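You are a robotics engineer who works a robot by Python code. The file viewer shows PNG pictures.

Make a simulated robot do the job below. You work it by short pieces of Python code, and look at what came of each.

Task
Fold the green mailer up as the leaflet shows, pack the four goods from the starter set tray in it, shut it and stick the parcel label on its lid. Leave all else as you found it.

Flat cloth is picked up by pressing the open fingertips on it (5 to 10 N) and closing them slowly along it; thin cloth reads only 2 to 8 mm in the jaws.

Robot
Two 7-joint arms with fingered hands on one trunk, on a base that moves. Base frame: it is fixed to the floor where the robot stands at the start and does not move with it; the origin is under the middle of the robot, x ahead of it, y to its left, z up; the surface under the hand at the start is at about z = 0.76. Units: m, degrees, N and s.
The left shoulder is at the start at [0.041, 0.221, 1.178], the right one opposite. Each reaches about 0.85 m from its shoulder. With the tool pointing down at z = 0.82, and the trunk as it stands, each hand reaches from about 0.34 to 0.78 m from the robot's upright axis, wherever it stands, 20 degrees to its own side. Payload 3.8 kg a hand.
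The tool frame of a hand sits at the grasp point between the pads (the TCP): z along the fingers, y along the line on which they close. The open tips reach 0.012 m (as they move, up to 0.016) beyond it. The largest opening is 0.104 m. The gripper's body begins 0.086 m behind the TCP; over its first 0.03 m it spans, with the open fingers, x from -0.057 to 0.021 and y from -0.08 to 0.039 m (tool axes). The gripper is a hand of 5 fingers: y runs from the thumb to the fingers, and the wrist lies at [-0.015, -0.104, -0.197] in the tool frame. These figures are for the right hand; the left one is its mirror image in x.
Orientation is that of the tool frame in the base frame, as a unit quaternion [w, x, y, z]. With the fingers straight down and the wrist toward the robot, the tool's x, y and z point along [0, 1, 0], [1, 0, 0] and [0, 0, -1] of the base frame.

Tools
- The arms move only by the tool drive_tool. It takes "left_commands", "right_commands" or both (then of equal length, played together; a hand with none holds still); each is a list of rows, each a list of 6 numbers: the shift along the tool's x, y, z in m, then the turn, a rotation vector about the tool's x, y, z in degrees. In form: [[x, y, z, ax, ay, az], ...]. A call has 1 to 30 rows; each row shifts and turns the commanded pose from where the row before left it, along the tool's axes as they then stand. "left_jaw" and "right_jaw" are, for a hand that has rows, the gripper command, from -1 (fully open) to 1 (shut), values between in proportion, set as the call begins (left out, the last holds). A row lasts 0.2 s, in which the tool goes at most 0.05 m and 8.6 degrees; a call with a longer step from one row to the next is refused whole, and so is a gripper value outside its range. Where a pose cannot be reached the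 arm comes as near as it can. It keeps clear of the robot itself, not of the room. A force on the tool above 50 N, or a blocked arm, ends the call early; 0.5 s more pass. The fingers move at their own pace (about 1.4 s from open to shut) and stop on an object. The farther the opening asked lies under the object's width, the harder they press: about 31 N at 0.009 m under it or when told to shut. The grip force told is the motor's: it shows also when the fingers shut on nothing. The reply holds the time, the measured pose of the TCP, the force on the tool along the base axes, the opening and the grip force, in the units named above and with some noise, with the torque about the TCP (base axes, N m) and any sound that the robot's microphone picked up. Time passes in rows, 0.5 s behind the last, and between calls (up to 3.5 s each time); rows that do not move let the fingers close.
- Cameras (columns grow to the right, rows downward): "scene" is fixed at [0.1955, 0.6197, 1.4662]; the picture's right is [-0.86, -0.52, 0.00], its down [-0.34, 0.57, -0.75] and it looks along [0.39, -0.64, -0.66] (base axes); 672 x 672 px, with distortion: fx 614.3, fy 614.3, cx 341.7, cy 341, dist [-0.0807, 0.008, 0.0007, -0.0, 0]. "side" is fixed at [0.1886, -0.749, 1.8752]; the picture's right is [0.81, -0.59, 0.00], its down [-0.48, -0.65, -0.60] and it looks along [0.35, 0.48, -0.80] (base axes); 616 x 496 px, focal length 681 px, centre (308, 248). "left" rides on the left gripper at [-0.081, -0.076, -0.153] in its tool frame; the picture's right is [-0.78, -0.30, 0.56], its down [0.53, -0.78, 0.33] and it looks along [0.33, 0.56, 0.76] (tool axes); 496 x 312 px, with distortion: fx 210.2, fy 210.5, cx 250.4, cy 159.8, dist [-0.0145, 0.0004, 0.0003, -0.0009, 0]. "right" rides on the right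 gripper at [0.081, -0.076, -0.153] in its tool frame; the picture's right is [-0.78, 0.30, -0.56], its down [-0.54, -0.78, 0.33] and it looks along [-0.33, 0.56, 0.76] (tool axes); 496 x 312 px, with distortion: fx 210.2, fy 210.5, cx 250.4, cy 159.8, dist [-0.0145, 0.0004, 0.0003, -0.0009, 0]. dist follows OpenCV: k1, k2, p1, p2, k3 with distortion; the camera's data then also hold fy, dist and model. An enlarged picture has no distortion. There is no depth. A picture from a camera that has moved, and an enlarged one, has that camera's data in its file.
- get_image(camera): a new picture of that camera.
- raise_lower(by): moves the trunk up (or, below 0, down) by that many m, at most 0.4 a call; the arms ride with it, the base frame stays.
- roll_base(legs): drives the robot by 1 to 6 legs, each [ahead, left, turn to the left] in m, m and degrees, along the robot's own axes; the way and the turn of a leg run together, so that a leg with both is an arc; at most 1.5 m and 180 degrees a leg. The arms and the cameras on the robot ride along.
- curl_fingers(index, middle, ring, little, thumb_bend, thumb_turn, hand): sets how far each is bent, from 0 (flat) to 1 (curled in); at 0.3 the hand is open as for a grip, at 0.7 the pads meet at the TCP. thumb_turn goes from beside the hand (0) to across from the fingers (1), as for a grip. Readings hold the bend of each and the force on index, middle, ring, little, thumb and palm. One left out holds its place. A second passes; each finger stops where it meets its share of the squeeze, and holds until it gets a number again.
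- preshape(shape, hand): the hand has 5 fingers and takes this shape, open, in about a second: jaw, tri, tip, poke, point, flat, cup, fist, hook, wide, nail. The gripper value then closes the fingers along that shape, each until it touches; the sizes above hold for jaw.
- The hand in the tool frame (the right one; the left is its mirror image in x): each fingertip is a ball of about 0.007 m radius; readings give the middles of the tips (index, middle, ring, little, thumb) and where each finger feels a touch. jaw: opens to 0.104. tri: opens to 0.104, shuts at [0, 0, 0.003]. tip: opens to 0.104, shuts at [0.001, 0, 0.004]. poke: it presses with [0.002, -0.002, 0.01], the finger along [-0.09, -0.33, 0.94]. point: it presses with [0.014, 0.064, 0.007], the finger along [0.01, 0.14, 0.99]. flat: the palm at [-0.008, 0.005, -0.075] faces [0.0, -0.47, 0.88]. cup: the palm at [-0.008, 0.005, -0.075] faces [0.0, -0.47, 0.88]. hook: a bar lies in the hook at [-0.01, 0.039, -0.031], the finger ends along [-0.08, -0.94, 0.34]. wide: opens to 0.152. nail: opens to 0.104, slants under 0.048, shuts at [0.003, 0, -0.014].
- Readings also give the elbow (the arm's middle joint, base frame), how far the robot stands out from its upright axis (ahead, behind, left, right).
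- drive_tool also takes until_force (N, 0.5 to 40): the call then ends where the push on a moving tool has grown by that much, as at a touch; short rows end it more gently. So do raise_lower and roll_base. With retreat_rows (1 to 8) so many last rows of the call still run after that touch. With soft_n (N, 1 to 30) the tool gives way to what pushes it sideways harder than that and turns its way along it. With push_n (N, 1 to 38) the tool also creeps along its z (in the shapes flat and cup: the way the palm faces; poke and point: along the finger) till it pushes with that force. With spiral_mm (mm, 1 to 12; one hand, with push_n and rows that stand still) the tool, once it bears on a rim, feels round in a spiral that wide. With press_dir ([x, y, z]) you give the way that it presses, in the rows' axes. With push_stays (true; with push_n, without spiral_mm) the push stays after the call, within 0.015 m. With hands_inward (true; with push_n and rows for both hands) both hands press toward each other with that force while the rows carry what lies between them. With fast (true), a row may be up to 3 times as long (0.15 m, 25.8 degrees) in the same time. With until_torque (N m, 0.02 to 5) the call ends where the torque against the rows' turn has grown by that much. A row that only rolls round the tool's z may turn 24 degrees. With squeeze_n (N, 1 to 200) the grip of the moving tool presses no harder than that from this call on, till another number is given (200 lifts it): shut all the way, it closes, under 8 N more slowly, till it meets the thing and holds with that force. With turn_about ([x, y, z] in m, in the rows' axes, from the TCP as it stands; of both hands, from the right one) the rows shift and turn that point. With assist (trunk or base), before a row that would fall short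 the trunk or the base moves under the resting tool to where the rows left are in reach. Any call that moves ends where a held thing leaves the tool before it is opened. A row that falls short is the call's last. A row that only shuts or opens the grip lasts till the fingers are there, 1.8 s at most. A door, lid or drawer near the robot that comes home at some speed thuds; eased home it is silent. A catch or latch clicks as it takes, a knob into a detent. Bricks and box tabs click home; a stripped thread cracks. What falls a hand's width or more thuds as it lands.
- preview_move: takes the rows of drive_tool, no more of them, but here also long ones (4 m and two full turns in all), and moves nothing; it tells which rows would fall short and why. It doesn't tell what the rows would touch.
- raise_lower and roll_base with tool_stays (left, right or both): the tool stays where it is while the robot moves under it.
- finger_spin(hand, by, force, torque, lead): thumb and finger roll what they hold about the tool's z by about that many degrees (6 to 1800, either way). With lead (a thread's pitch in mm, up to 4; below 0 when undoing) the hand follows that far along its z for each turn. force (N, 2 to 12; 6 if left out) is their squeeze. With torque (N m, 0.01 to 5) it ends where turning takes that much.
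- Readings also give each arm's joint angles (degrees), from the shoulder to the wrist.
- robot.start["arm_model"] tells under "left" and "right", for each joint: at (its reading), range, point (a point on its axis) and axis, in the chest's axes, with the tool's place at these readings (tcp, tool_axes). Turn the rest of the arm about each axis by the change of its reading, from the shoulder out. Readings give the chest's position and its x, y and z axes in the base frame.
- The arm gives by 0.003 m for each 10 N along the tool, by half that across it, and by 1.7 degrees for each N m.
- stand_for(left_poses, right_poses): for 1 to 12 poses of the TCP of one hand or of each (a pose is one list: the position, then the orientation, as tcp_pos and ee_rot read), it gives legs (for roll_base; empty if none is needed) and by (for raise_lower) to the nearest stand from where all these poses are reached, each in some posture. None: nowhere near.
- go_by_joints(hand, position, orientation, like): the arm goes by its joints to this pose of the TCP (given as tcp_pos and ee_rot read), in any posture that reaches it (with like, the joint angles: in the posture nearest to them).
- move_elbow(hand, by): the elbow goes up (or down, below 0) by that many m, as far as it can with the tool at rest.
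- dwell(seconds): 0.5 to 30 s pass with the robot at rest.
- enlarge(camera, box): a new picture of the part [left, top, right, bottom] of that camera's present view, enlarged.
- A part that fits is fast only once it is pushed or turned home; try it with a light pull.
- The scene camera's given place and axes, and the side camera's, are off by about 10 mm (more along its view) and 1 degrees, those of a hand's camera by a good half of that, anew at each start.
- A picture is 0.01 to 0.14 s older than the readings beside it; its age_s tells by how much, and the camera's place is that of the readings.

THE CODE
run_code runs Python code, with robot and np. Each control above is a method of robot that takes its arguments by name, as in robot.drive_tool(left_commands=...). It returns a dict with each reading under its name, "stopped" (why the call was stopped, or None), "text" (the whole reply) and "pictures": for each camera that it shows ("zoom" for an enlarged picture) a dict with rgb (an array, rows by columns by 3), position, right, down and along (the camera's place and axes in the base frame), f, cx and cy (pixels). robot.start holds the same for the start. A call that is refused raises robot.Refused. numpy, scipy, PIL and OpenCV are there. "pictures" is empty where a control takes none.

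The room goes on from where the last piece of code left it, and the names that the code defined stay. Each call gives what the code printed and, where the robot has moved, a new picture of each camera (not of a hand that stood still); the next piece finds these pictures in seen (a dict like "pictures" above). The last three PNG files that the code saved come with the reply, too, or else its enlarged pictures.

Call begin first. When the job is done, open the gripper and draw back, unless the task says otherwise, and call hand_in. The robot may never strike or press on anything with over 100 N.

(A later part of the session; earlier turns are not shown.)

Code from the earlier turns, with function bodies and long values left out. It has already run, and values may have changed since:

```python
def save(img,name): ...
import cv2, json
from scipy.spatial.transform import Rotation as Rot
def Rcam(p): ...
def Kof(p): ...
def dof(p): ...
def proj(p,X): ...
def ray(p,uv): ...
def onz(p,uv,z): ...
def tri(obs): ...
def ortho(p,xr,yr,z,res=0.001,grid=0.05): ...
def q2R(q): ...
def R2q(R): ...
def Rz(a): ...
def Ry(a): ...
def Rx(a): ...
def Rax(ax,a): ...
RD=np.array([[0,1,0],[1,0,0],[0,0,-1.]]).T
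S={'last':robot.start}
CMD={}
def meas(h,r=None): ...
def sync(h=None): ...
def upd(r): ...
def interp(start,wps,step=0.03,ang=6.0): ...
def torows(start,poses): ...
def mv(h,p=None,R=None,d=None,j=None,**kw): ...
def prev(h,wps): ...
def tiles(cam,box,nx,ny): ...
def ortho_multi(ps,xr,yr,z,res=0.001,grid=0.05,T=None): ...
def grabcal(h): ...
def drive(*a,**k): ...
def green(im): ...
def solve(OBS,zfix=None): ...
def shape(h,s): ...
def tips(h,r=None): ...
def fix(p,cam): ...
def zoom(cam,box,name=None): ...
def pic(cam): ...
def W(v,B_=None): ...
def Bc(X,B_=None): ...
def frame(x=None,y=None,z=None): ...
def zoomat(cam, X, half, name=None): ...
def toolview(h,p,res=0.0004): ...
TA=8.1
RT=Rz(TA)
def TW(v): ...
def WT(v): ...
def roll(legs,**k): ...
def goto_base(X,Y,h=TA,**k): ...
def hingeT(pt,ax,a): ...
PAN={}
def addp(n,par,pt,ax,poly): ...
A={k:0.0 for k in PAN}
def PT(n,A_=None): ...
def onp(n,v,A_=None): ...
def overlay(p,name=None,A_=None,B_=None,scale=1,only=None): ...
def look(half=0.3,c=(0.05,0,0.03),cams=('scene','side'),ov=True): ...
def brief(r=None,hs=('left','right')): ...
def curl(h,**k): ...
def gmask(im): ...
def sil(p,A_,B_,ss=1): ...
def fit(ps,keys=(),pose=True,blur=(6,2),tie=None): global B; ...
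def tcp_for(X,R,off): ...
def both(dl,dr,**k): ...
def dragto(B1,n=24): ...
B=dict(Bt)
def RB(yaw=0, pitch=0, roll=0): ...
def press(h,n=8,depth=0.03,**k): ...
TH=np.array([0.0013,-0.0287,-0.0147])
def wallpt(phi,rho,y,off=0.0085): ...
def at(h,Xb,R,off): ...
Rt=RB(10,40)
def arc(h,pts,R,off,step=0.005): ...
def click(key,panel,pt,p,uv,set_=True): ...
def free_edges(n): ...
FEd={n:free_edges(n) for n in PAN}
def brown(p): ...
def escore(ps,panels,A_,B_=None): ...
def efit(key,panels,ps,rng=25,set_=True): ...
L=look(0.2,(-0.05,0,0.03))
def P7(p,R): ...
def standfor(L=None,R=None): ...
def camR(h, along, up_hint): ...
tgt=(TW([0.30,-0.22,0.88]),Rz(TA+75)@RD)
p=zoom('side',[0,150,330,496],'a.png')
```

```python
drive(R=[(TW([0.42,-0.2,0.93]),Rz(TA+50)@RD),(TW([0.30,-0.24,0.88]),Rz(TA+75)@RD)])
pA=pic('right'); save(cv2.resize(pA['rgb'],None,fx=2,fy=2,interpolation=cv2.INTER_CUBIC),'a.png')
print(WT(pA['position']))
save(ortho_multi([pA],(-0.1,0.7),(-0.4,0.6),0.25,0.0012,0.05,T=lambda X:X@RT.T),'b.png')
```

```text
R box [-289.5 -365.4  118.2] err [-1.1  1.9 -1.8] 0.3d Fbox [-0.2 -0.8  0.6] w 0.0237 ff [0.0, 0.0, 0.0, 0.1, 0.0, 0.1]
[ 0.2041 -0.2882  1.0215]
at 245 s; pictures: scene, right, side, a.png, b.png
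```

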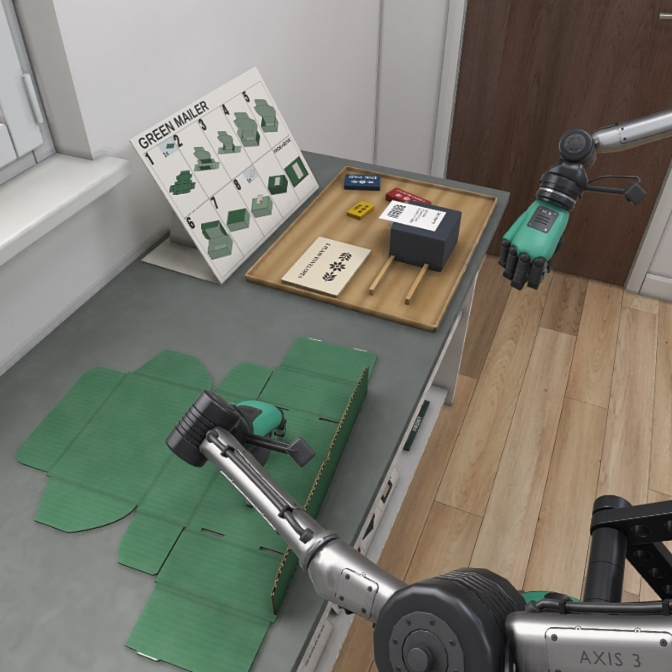

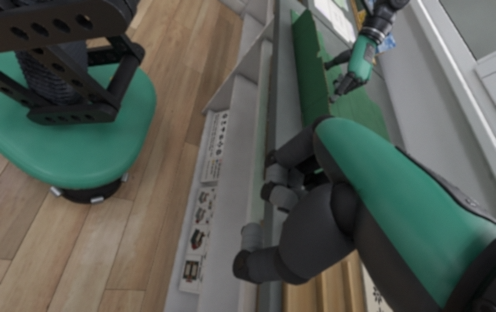

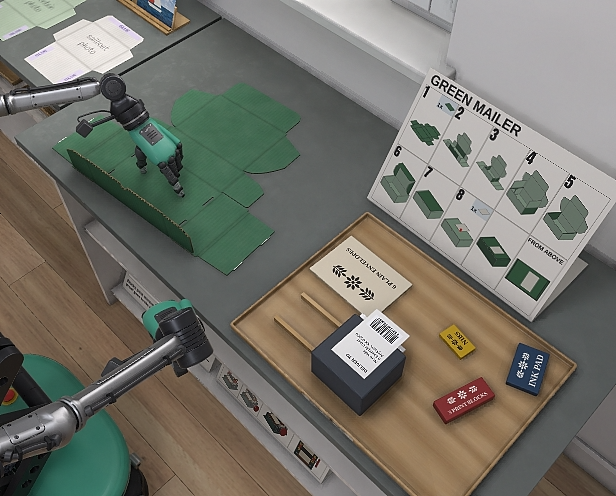

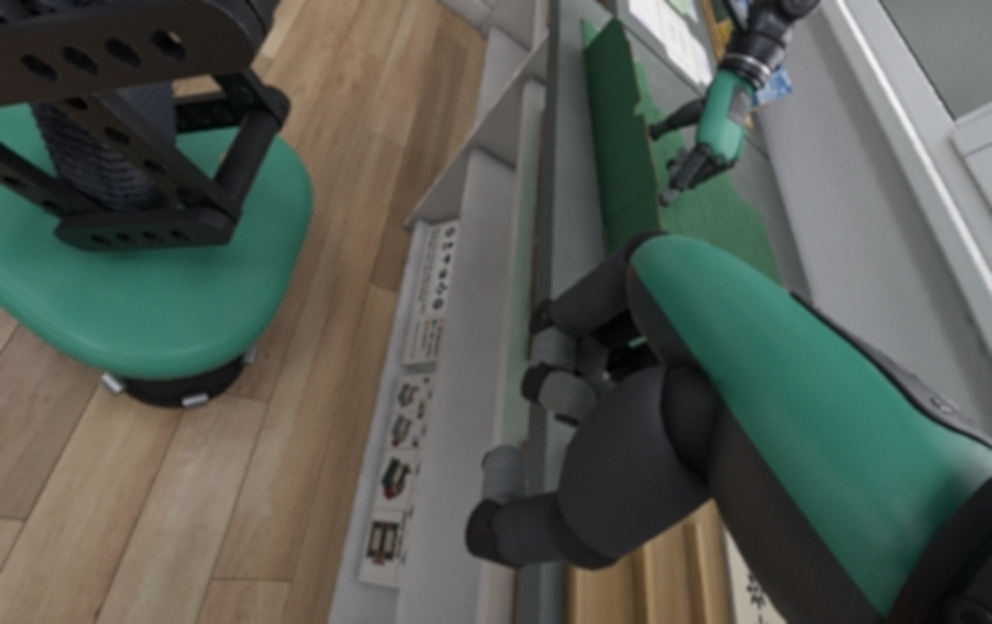

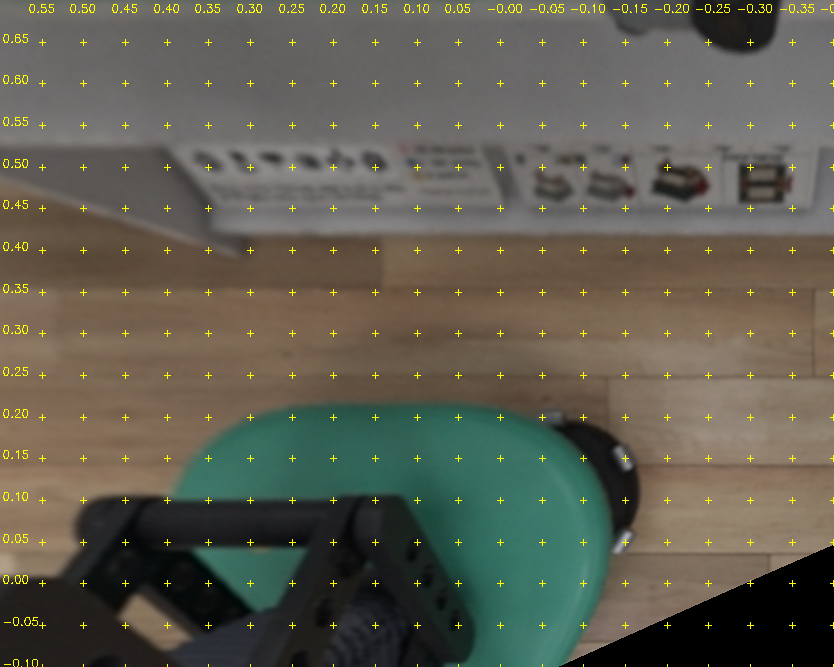

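```python
mv('left',d=[0,0,0.13],quiet=True)
drive(R=[(TW([0.36,-0.12,0.98]),Rz(TA+60)@RD)],L=[(TW([0.45,0.25,0.95]),Rz(TA-60)@RD)])
goto_base(0.135,0.14)
def trunk(by,**k):
    r=upd(robot.raise_lower(by=by,**k)); sync(); print('chest',WT(r['chest position']),r['trunk travel left (down, up)'],r['stopped']); return r
trunk(-0.12,tool_stays='both')
print(WT(meas('left')[0]),WT(meas('right')[0]))
for yaw in (45,60,90):
    for X in ([0.19,-0.165,0.008],[0.24,-0.18,0.008]):
        print(yaw,X,prev('right',at('right',X,RB(yaw,8),TH))[:200])
```

```text
L box [-92.4 108.2 182.9] err [ 2.7  1.9 -7.1] 1.3d Fbox [-0.4 -0.1 -1. ] w 0.0954 ff [0.0, 0.1, 0.1, 0.0, 0.1, 0.0]
R box [-218.9 -250.5  218.4] err [-1.2  2.8 -1.6] 0.1d Fbox [ 0.5 -0.6 -0.1] w 0.0237 ff [0.0, 0.0, 0.0, 0.0, 0.0, 0.0]
base [0.1134, 0.1566, 8.2] None
chest [0.1838 0.1421 1.0521] [-0.133, 0.324] None
[0.5999 0.2483 0.9443] [ 0.5073 -0.1187  0.9788]
45 [0.19, -0.165, 0.008] every row is in reach
right fingertips at the last pose, as now bent (base frame): [[0.752, 0.123, 0.805], [0.769, 0.123, 0.804], [0.78, 0.111, 0.811], [0.789, 0.103, 0.818], [0.75, 0.111, 0.769]]
45 [0.24, -0.18, 0.008] every row is in reach
right fingertips at the last pose, as now bent (base frame): [[0.805, 0.12, 0.805], [0.821, 0.12, 0.804], [0.832, 0.108, 0.811], [0.841, 0.1, 0.818], [0.802, 0.108, 0.769]]
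60 [0.19, -0.165, 0.008] every row is in reach
right fingertips at the last pose, as now bent (base frame): [[0.749, 0.123, 0.805], [0.765, 0.127, 0.804], [0.779, 0.119, 0.811], [0.79, 0.113, 0.818], [0.75, 0.111, 0.769]]
60 [0.24, -0.18, 0.008] every row is in reach
right fingertips at the last pose, as now bent (base frame): [[0.801, 0.12, 0.805], [0.817, 0.124, 0.804], [0.831, 0.116, 0.812], [0.842, 0.11, 0.818], [0.802, 0.107, 0.769]]
90 [0.19, -0.165, 0.008] every row is in reach
right fingertips at the last pose, as now bent (base frame): [[0.743, 0.122, 0.805], [0.755, 0.133, 0.804], [0.771, 0.133, 0.811], [0.783, 0.133, 0.818], [0.75, 0.111, 0.769]]
90 [0.24, -0.18, 0.008] every row is in reach
right fingertips at the last pose, as now bent (base frame): [[0.795, 0.119, 0.805], [0.807, 0.13, 0.804], [0.823, 0.129, 0.811], [0.836, 0.13, 0.818], [0.802, 0.108, 0.769]]
at 257 s; pictures: scene, right, left, side
```

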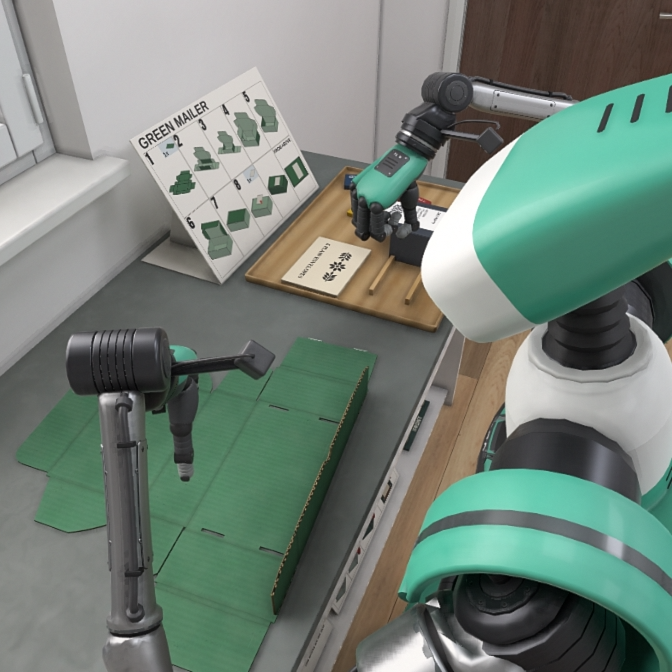

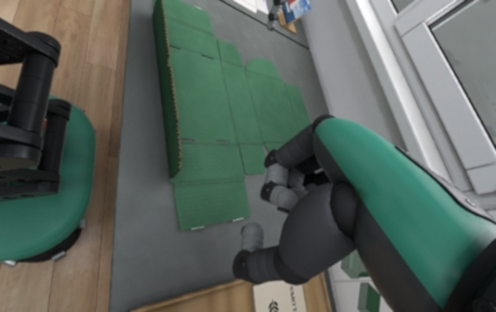

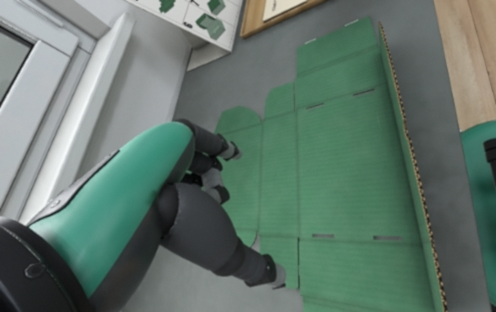

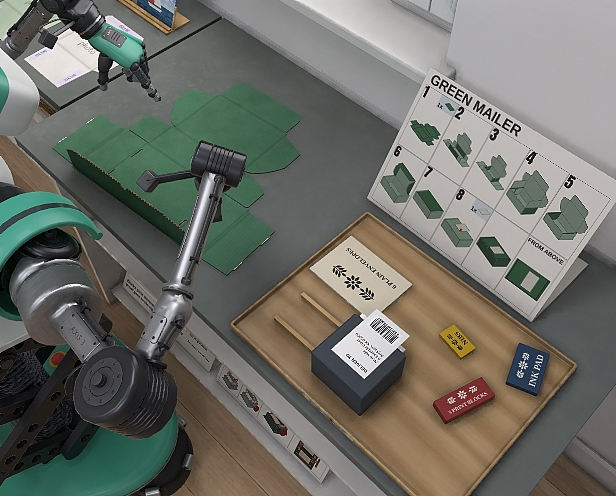

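```python
def settle(h,p=None,R=None,tol=0.001,n=2):
    # correct a steady position error in free air
    if p is not None: mv(h,p,R,quiet=True)
    tgt=CMD[h][0].copy()
    for i in range(n):
        r=upd(robot.drive_tool(**{h+'_commands':[[0]*6]*2}))
        e=meas(h)[0]-tgt
        if np.linalg.norm(e)<tol: break
    return e
drive(L=[(W([0.01,-0.01,0.12]),RB(-88,2)),(W([0.01,-0.01,0.025]),RB(-88,2))])
press('left',16)
Rn=RB(85,10)
drive(R=[at('right',[0.225,-0.195,0.08],Rn,TH),at('right',[0.225,-0.19,0.018],Rn,TH)])
r=mv('right',d=[0,0,-0.015],step=0.001,until_force=2.5)
print(Bc(tips('right')),r.get('right_touch'),r['right_elbow'],r['left_elbow'])
zoomat('right',tips('right')[4],0.025,'a.png'); zoomat('scene',tips('right')[4],0.04,'b.png'); zoomat('left',tips('right')[4],0.04,'c.png');
```

```text
L box [ 7.6 -8.5 23.2] err [-2.6  0.9 -1.8] 0.2d Fbox [-1.1 -0.3  0.3] w 0.0954 ff [0.0, 0.0, 0.0, 0.0, 0.0, 0.0]
L box [ 10.9 -10.   11.2] err [0. 0. 0.] 0.0d Fbox [-1.2  1.  16.4] w 0.0939 ff [1.0, 0.1, 0.0, 0.0, 14.4, 0.1]
R box [ 227.6 -160.2    8.5] err [-1.1 -1.1 -0. ] 0.3d Fbox [ 1.4 -0.4 -0.4] w 0.0237 ff [0.1, 0.1, 0.1, 0.1, 0.0, 0.0]
R box [ 228.  -161.    -1.8] err [0. 0. 0.] 0.0d Fbox [ 0.2 -0.4  0.1] w 0.0236 ff [0.0, 0.0, 0.0, 0.0, 0.0, 0.0]
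  >> stopped in row 13 (right hand): the force on the tool changed by as much as was asked; the commanded pose now lies on the row's line, as far along as the tool got
[[ 0.2213 -0.1807  0.045 ]
 [ 0.2353 -0.1746  0.0438]
 [ 0.2518 -0.1799  0.051 ]
 [ 0.2633 -0.1823  0.0585]
 [ 0.2232 -0.1915  0.0073]] None [0.502, -0.0951, 0.9407] [0.3164, 0.5508, 0.8467]
at 276 s; pictures: scene, right, left, side, a.png, b.png, c.png
```

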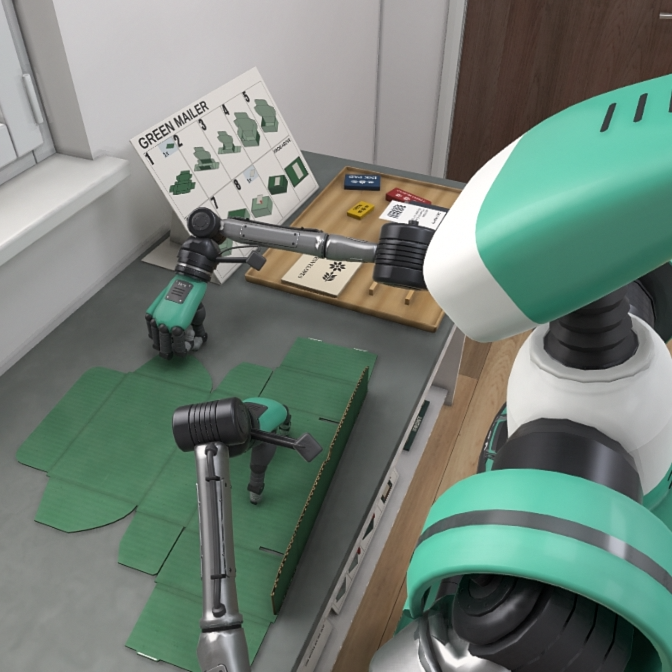

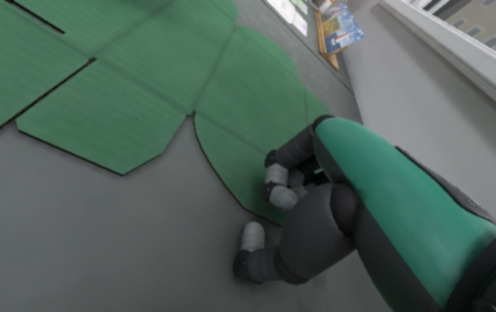

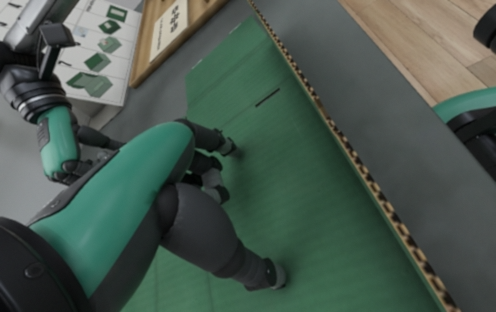

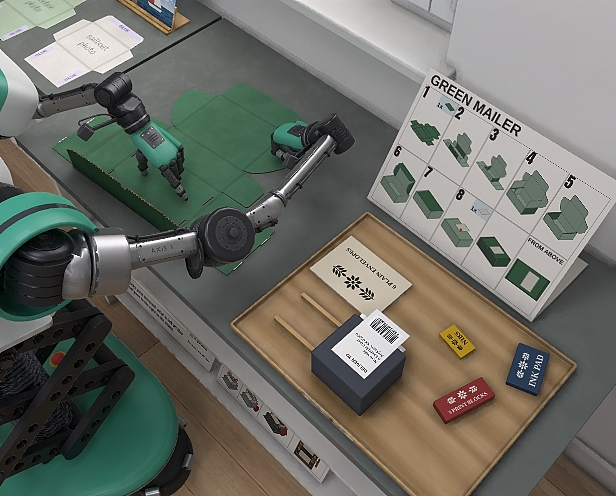

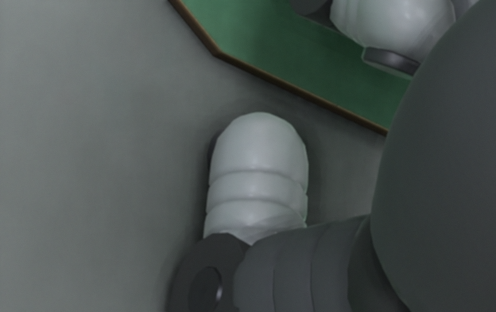

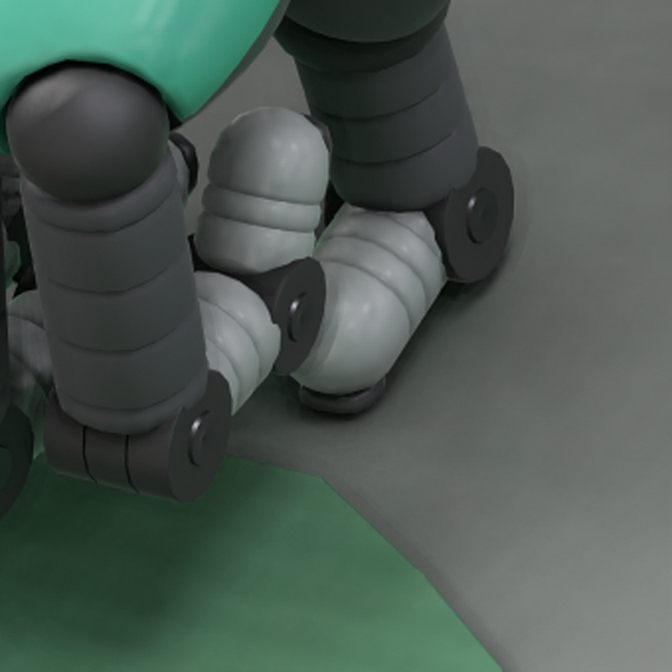

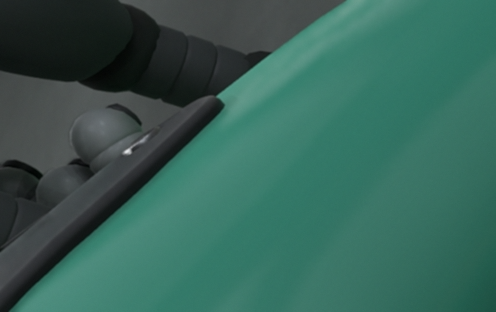

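```python
mv('left',d=[0,0,0.008],R=RB(-88,0.8),quiet=True)
r=upd(robot.move_elbow(hand='left',by=0.08)); print(r['left_elbow']); sync('left')
press('left',16)
def dB(v): return Rz(B['a'])@np.asarray(v,float)
r=mv('right',d=[0,0,-0.0015],step=0.001); print(r.get('right_touch'))
for i in range(5):
    r=mv('right',d=dB([0,0.004,0]),step=0.002); print(Bc(tips('right'))[4],r.get('right_touch'))
    if r['right_finger forces'][4]>5.5: break
zoomat('right',tips('right')[4],0.025,'a.png'); zoomat('scene',tips('right')[4],0.04,'b.png');
```

```text
[0.339, 0.5988, 0.9246]
L box [  9.9 -10.   12.1] err [0. 0. 0.] 0.0d Fbox [-1.  -1.2 15.5] w 0.0862 ff [0.0, 0.0, 0.1, 0.0, 15.9, 0.0]
R box [ 227.7 -161.2   -2.7] err [-0.3 -0.2  0.6] 0.1d Fbox [0.2 0.4 0.9] w 0.0236 ff [0.0, 0.0, 0.0, 0.0, 1.1, 0.1]
[None, None, None, None, [-0.0029, -0.0314, -0.0069]]
R box [ 228.1 -157.7   -3.1] err [ 0.2 -0.6  0.2] 0.0d Fbox [-0.2 -1.9  2.6] w 0.0236 ff [0.0, 0.0, 0.0, 0.0, 2.1, 0.1]
[ 0.2233 -0.1881  0.006 ] [None, None, None, None, [-0.0035, -0.0309, -0.0067]]
R box [ 227.4 -154.    -1.8] err [-0.4 -1.1  1.5] 0.0d Fbox [-0.1 -0.1  1. ] w 0.0236 ff [0.1, 0.0, 0.0, 0.0, 1.6, 0.1]
[ 0.2226 -0.1844  0.0073] [None, None, None, None, [-0.0038, -0.0308, -0.0073]]
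R box [ 228.5 -149.    -2.5] err [0.5 0.1 0.8] 0.1d Fbox [ 0.2 -0.   2.3] w 0.0236 ff [0.1, 0.0, 0.1, 0.0, 1.9, 0.0]
[ 0.2237 -0.1795  0.0066] [None, None, None, None, [-0.0031, -0.0309, -0.0076]]
R box [ 228.1 -146.9   -1.6] err [ 0.5 -1.8  1.7] 0.0d Fbox [ 0.4 -4.   2.3] w 0.0239 ff [0.0, 0.0, 0.0, 0.1, 5.2, 0.0]
[ 0.2249 -0.179   0.0083] [None, None, None, None, [-0.0003, -0.0277, -0.0069]]
R box [ 228.2 -142.7   -0.9] err [ 0.5 -1.6  2.4] 0.0d Fbox [ 1.2 -4.6  2.3] w 0.0244 ff [0.1, 0.0, 0.0, 0.1, 5.1, 0.0]
[ 0.2249 -0.1746  0.0089] [None, None, None, None, [0.0015, -0.0268, -0.007]]
at 290 s; pictures: scene, right, side, a.png, b.png
```

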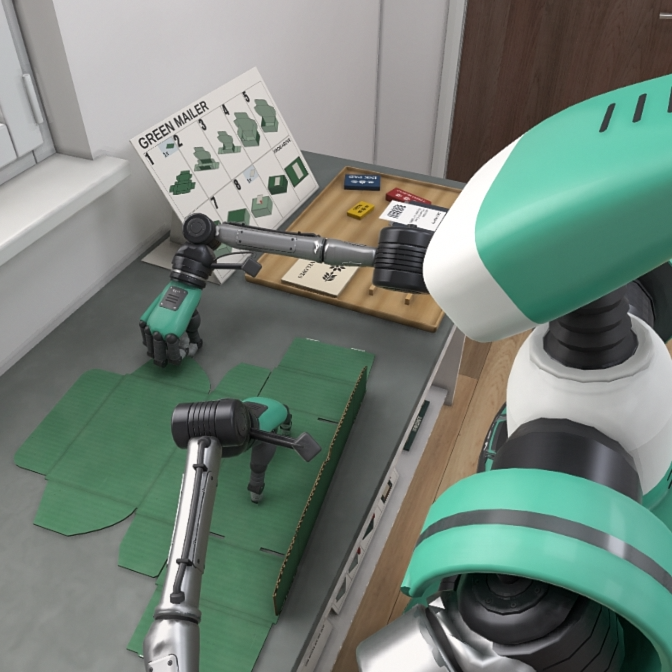

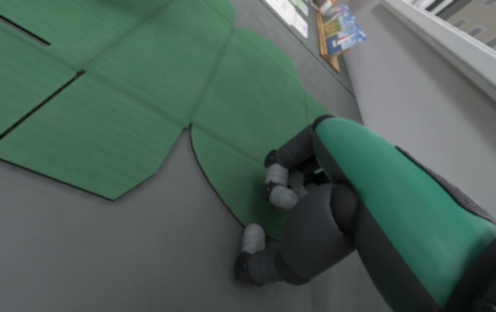

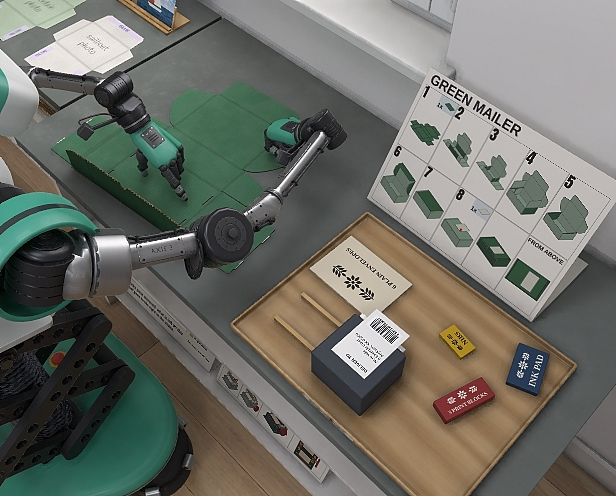

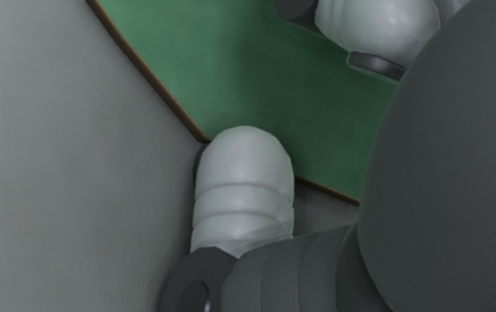

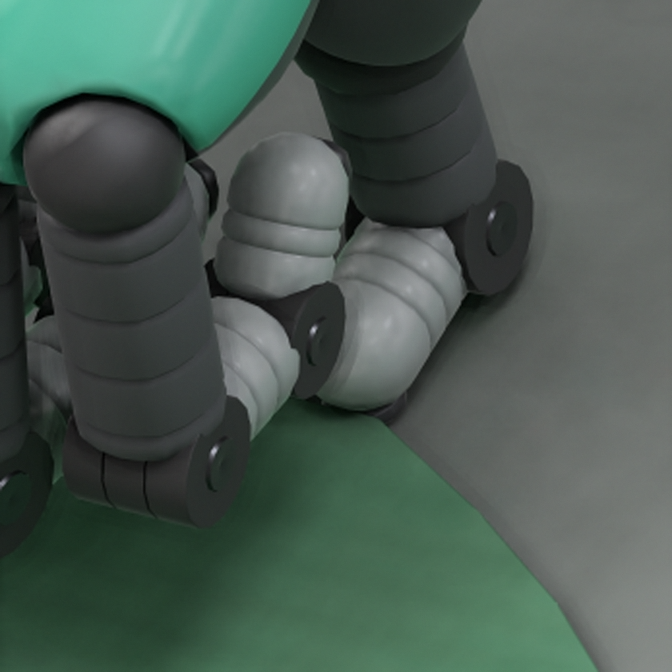

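```python
print(Bc(tips('left'))[[0,4]],S['last']['left_fingertips'],Rot.from_matrix(RB(-88).T@meas('left')[1]).as_rotvec(degrees=True))
for i in range(3):
    r=mv('right',d=dB([0,0.0003,0.003]),step=0.001); print(Bc(tips('right'))[4],r.get('right_touch'))
zoomat('right',tips('right')[4],0.035,'a.png'); zoomat('scene',tips('right')[4],0.06,'b.png');
```

```text
[[ 0.0119 -0.0689  0.0101]
 [ 0.0065  0.0483  0.0099]] [[0.0002, 0.0593, 0.0022], [0.0084, -0.0036, -0.0472], [0.0244, -0.0068, -0.0546], [0.0356, -0.0083, -0.0621], [-0.0013, -0.0581, 0.001]] [-0.6816 -0.0913  0.0774]
R box [ 228.6 -142.1    0.5] err [ 0.9 -1.2  0.8] 0.1d Fbox [ 0.9 -3.8 -0.1] w 0.0245 ff [0.0, 0.1, 0.0, 0.1, 3.4, 0.0]
[ 0.2244 -0.1735  0.0099] [None, None, None, None, [0.0043, -0.0253, -0.0069]]
R box [ 227.8 -140.4    2.8] err [-0.3 -0.1  0.1] 0.2d Fbox [ 0.9 -2.8 -1. ] w 0.0245 ff [0.0, 0.1, 0.0, 0.0, 2.8, 0.0]
[ 0.2236 -0.1719  0.0122] [None, None, None, None, [0.0019, -0.0254, -0.0068]]
R box [ 228.2 -141.     4.8] err [ 0.4 -0.8 -0.9] 0.2d Fbox [ 0.6 -1.8 -0.1] w 0.0245 ff [0.0, 0.0, 0.0, 0.0, 2.6, 0.0]
[ 0.2241 -0.1725  0.0142] [None, None, None, None, [0.0021, -0.025, -0.0073]]
at 297 s; pictures: scene, right, side, a.png, b.png
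```

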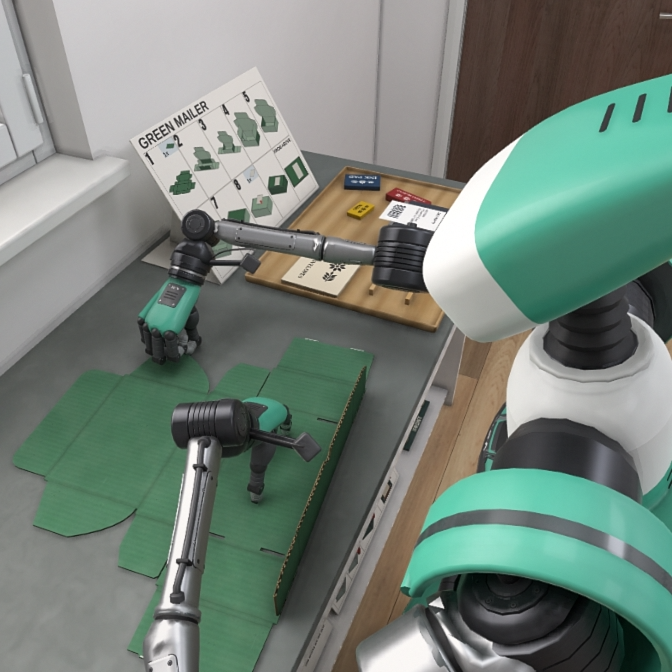

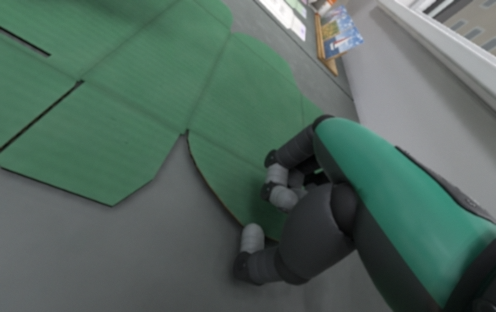

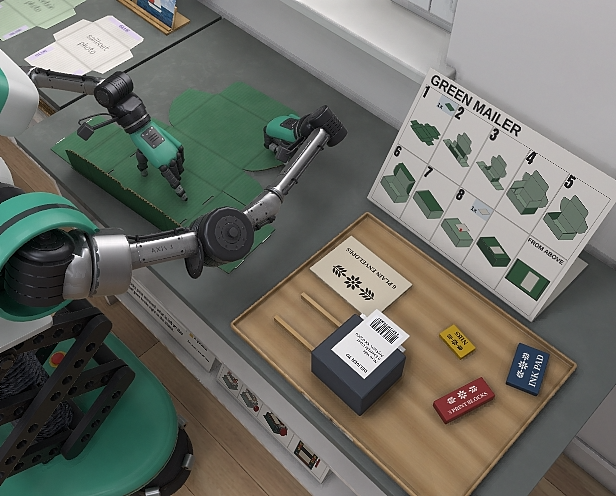

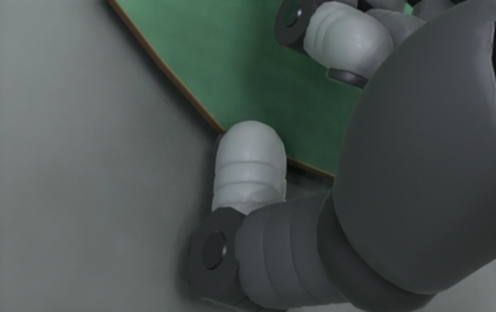

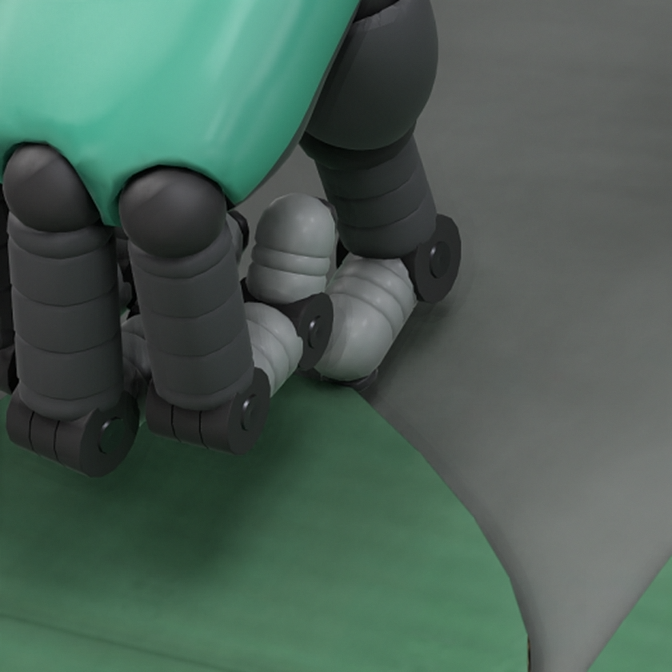

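```python
def repress(h,n,**k):
    r=upd(robot.drive_tool(push_n=n,push_stays=True,**{h+'_commands':[[0]*6]*5},**k)); sync(h); brief(r,(h,)); return r
def tiltpress(h,deg,n):
    r=upd(robot.drive_tool(push_n=n,push_stays=True,**{h+'_commands':[[0,0,0,-deg/3,0,0]]*3+[[0]*6]*4})); sync(h); brief(r,(h,)); return r
tiltpress('left',-1.3,18)
for i in range(4):
    r=mv('right',d=dB([-0.0002*i,0.001,0.004]),step=0.0015); print(Bc(tips('right'))[4],r.get('right_touch'),r['left_finger forces'])
    if r['right_finger forces'][4]<0.4: break
zoomat('right',tips('right')[4],0.06,'a.png'); zoomat('scene',tips('right')[4],0.1,'b.png');
```

```text
L box [ 10.  -11.6  10.3] err [0. 0. 0.] 0.0d Fbox [-0.8 -0.1 18.6] w 0.0865 ff [5.5, 0.0, 0.0, 0.0, 13.6, 0.0]
R box [ 227.7 -139.2    9.4] err [-0.3 -0.1 -0.3] 0.0d Fbox [ 0.7 -3.3 -0.1] w 0.0245 ff [0.1, 0.1, 0.0, 0.0, 3.3, 0.0]
[ 0.2235 -0.1706  0.0188] [None, None, None, None, [0.0011, -0.0248, -0.0068]] [7.0, 0.0, 0.0, 0.0, 12.1, 0.0]
R box [ 227.8 -140.3   14.4] err [ 0.4 -2.1  0.7] 0.0d Fbox [ 1.2 -2.7 -0.1] w 0.0246 ff [0.0, 0.1, 0.0, 0.1, 3.2, 0.1]
[ 0.2235 -0.1714  0.0227] [None, None, None, None, [-0.0017, -0.0245, -0.006]] [6.9, 0.0, 0.0, 0.1, 12.1, 0.1]
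R box [ 227.2 -136.7   19.2] err [-0.3  0.4  1.5] 0.1d Fbox [ 0.1  0.6 -0.3] w 0.0238 ff [0.0, 0.0, 0.1, 0.0, 0.1, 0.0]
[ 0.2225 -0.1674  0.0289] None [7.2, 0.1, 0.0, 0.0, 11.8, 0.0]
at 306 s; pictures: scene, right, side, a.png, b.png
```

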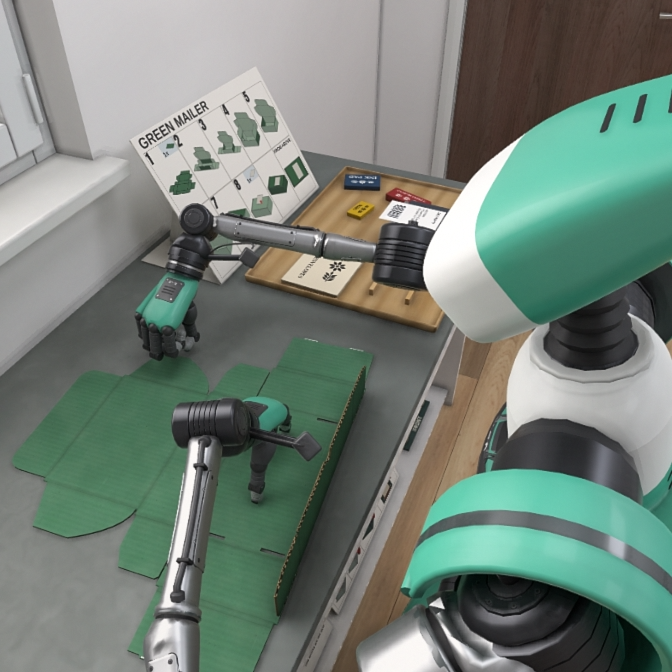

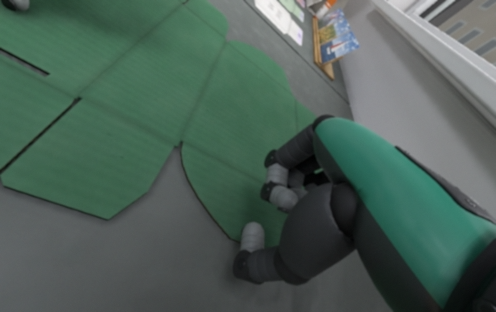

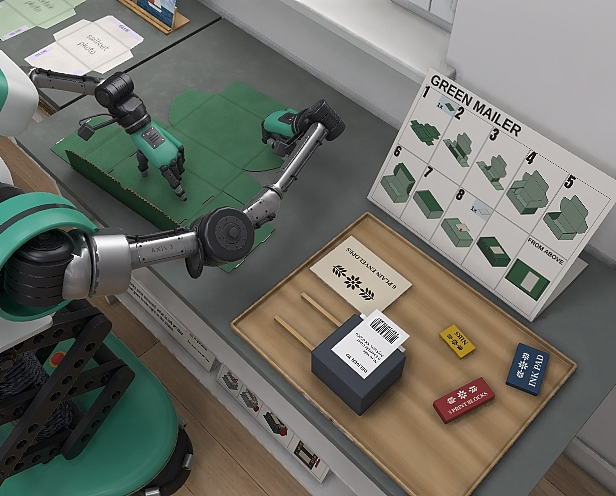

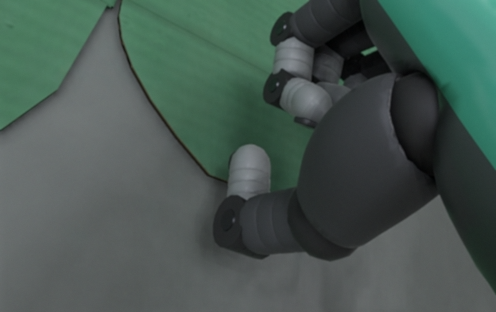

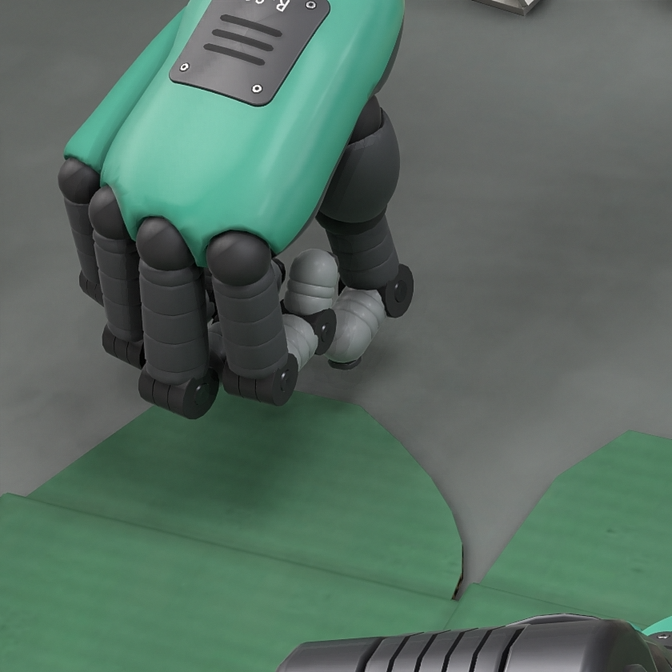

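```python
mv('right',d=dB([0,-0.04,0.07]),quiet=True)
mv('left',d=[0,0,0.11],quiet=True)
shape('right','flat')
L=look(0.3,(0.05,0,0.03)); fit(list(L.values()),[],blur=(3,1)); efit('F',['F','FeL','FeR'],list(L.values())); overlay(L['scene'],'a.png'); overlay(L['side'],'b.png')
for y in (0.03,-0.05):
  for pit in (0,-15):
    print(y,pit,prev('left',[(W([-0.03,y,0.13]),RB(-45,pit)),(W([-0.0765,y,0.12]),RB(0,pit)),(W([-0.0765,y,0.055]),RB(0,pit))])[:260])
```

```text
right flat bend [0.03, 0.04, 0.07, 0.13, 0.71, 0.21] tips [[0.012, 0.0927, -0.0218], [-0.01, 0.0994, -0.0132], [-0.0316, 0.0909, -0.0159], [-0.0561, 0.0681, -0.0279], [0.0457, 0.0537, -0.0459]]
B [0.5547 0.1546 0.76  ] 14.53 {}
F = 89.0 per view [89. 89.] [0.29 0.09]
0.03 0 left hand would fall short: row 2, 3 (row 2: joint 4 at its end (1 is at the shoulder); short by 0.047 m and 44.0 degrees; the last pose is in reach with the trunk moved by 0.05 m; with assist the robot looks for a place from which the rows are in reach)
left 
0.03 -15 every row is in reach
left fingertips at the last pose, as now bent (base frame): [[0.498, 0.257, 0.788], [0.45, 0.255, 0.852], [0.445, 0.27, 0.86], [0.443, 0.281, 0.867], [0.389, 0.229, 0.819]]
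-0.05 0 every row is in reach
left fingertips at the last pose, as now bent (base frame): [[0.52, 0.18, 0.804], [0.458, 0.174, 0.853], [0.451, 0.189, 0.861], [0.447, 0.199, 0.868], [0.407, 0.151, 0.804]]
-0.05 -15 every row is in reach
left fingertips at the last pose, as now bent (base frame): [[0.518, 0.179, 0.789], [0.47, 0.177, 0.853], [0.465, 0.193, 0.861], [0.463, 0.203, 0.868], [0.408, 0.152, 0.82]]
at 312 s; pictures: scene, right, left, side, a.png, b.png
```

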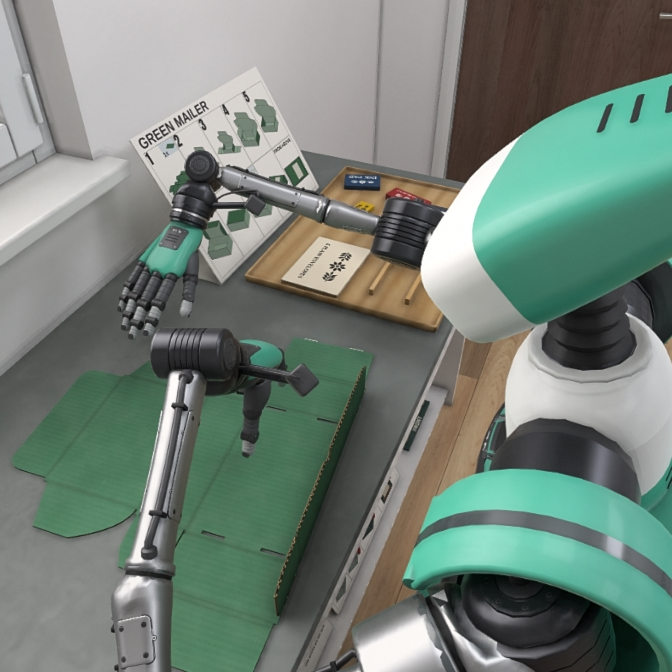

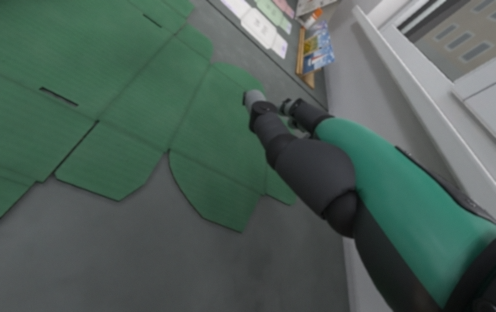

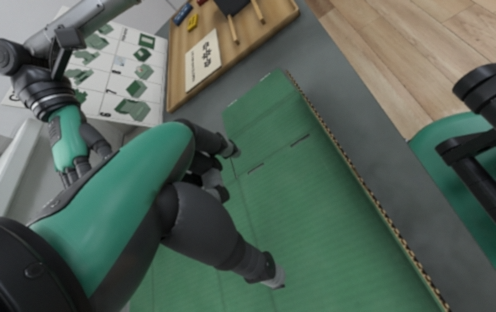

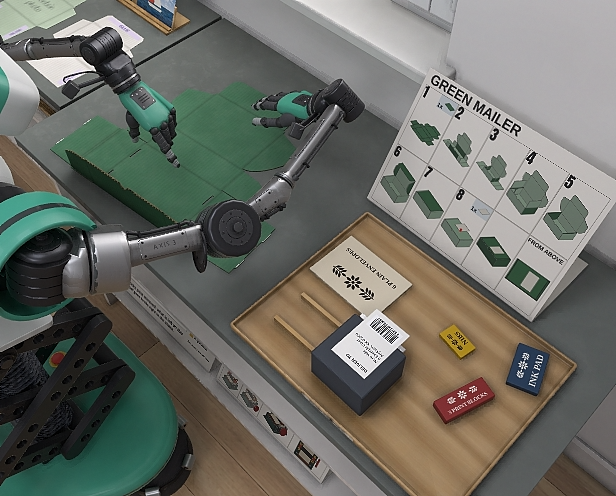

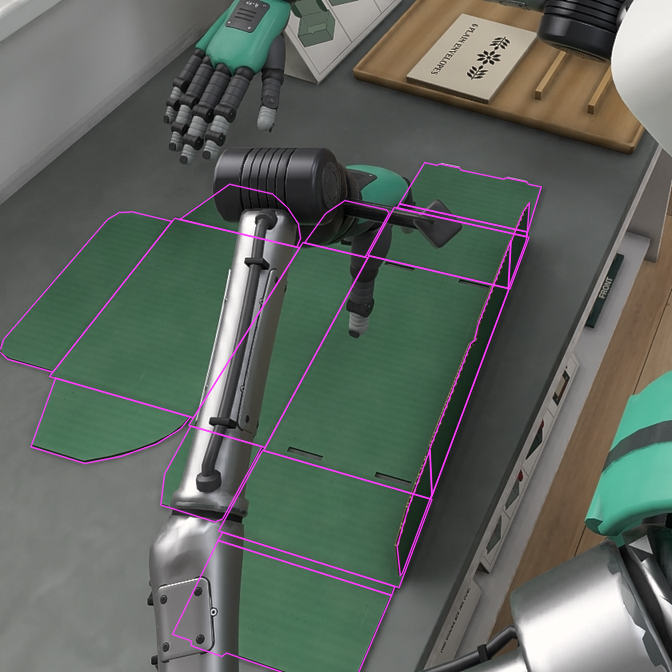

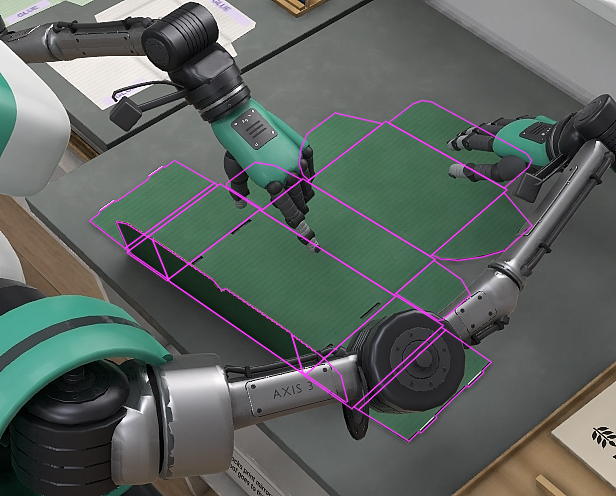

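```python
IDXF=np.array([0.012,0.094,-0.023])
def lidpt(phi,rho,y,off=0.010):
    f=np.radians(phi); return np.array([0.0765+rho*np.cos(f)+off*np.sin(f),y,0.0015+rho*np.sin(f)-off*np.cos(f)])
def tiltpose(th,y=-0.05,p0=-8):
    t=np.radians(th); return (W([-0.0765-0.055*np.sin(t),y,0.055*np.cos(t)]),RB(0,p0+th*0.7))
Rf=RB(70,12)
standfor(L=[tiltpose(0),tiltpose(32)],R=[at('right',[0.23,-0.15,0.015],Rf,IDXF)])
print(prev('left',[(W([-0.03,-0.05,0.13]),RB(-45,-8)),(W([-0.0765,-0.05,0.12]),RB(0,-8)),tiltpose(0),tiltpose(16),tiltpose(32)])[:400])
print(prev('right',[at('right',[0.23,-0.2,0.015],Rf,IDXF),at('right',[0.23,-0.15,0.015],Rf,IDXF)]+[at('right',lidpt(f,0.16,-0.14),Rf,IDXF) for f in (30,60,90,122)])[:400])
```

```text
{'text': 'legs: [[-0.075, -0.15, 0.0], [0.0, 0.0, 30.0]]\nby: -0.1', 'legs': [[-0.075, -0.15, 0.0], [0.0, 0.0, 30.0]], 'by': -0.1}
left hand would fall short: row 5 (row 5: the arm would meet the robot's body; short by 0.011 m and 8.0 degrees; the last pose is in reach with the trunk moved by 0.1 m; with assist the robot looks for a place from which the rows are in reach)
left fingertips at the last pose, as now bent (base frame): [[0.491, 0.173, 0.81], [0.419, 0.164, 0.842], [0.41, 0.178, 0.849], [0.405, 0.188, 0.856], [0.38
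every row is in reach
right fingertips at the last pose, as now bent (base frame): [[0.562, 0.097, 0.904], [0.585, 0.103, 0.896], [0.606, 0.09, 0.897], [0.627, 0.064, 0.904], [0.524, 0.056, 0.919]]
at 312 s; pictures: scene, side
```

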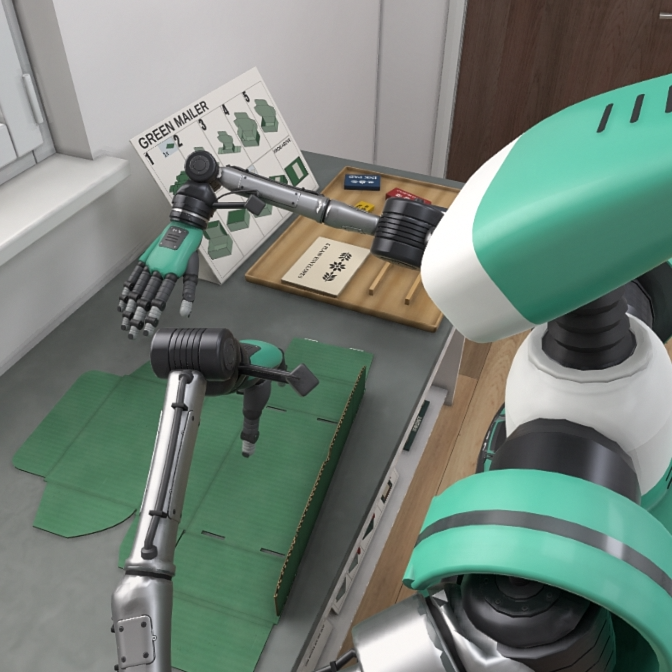

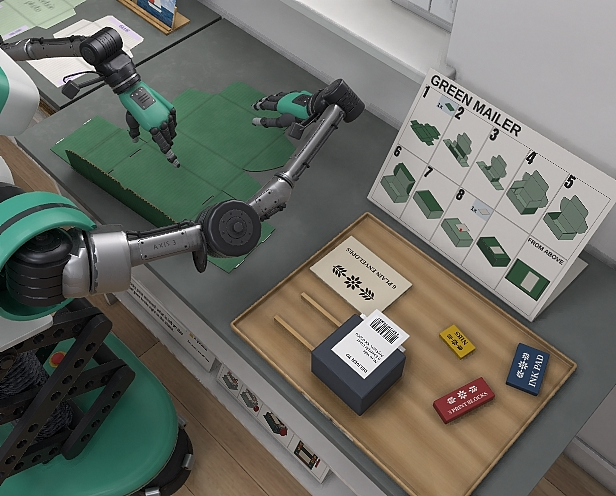

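```python
goto_base(0.085,0.14)
print(prev('left',[(W([-0.03,-0.05,0.13]),RB(-45,-8)),(W([-0.0765,-0.05,0.12]),RB(0,-8)),tiltpose(0),tiltpose(16),tiltpose(32)])[:100])
print(prev('right',[at('right',[0.23,-0.2,0.015],Rf,IDXF),at('right',[0.23,-0.15,0.015],Rf,IDXF)]+[at('right',lidpt(f,0.16,-0.14),Rf,IDXF) for f in (30,60,90,122)])[:200])
shape('left','tri')
drive(L=[(W([-0.03,-0.04,0.13]),RB(-45,-8)),(W([-0.0765,-0.04,0.11]),RB(0,-6))],R=[at('right',[0.23,-0.205,0.06],Rf,IDXF)],lj=0.2)
print(Bc(tips('right')),Bc(tips('left')),S['last']['left_elbow'],S['last']['right_elbow'])
```

```text
base [0.0649, 0.1546, 7.9] None
every row is in reach
left fingertips at the last pose, as now bent (base frame): [[0.491, 0.17, 0.8
right hand would fall short: row 1, 2 (row 1: the arm is stretched; short by 0.047 m and 4.0 degrees; another posture of the arm reaches the last pose; with assist the robot looks for a place from whi
left tri bend [0.31, 0.33, 0.95, 0.96, 0.3, 0.97] tips [[-0.008, 0.0598, 0.0024], [0.0091, 0.0553, 0.0034], [0.0244, -0.0068, -0.0546], [0.0356, -0.0083, -0.0621], [-0.0001, -0.0587, 0.0019]]
L box [-34.6 -25.9 124.6] err [37.1 24.1 14.6] 61.5d Fbox [0.2 0.5 0.2] w 0.0399 ff [0.1, 0.0, 0.1, 0.0, 0.2, 0.1]
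R box [ 201.2 -266.8   32.5] err [-16.   20.8  14.5] 2.7d Fbox [0.5 0.4 0. ] w 0.0 ff [0.0, 0.0, 0.0, 0.0, 0.0, 0.1]
  >> right hand out of reach, approached as far as the arm can: row 5 (row 5: the arm is stretched; short by 0.03 m and 3.0 degrees)
[[ 0.2163 -0.1776  0.0747]
 [ 0.2402 -0.1743  0.0735]
 [ 0.26   -0.1903  0.0757]
 [ 0.2731 -0.22    0.0831]
 [ 0.1762 -0.2106  0.0895]] [[-0.0282 -0.0528  0.1184]
 [-0.0143 -0.0458  0.1184]
 [-0.0135 -0.0116  0.1791]
 [-0.0027 -0.0055  0.1863]
 [-0.0478 -0.0005  0.1239]] [0.342, 0.5629, 0.9751] [0.4684, -0.0859, 1.002]
at 316 s; pictures: scene, right, left, side
```

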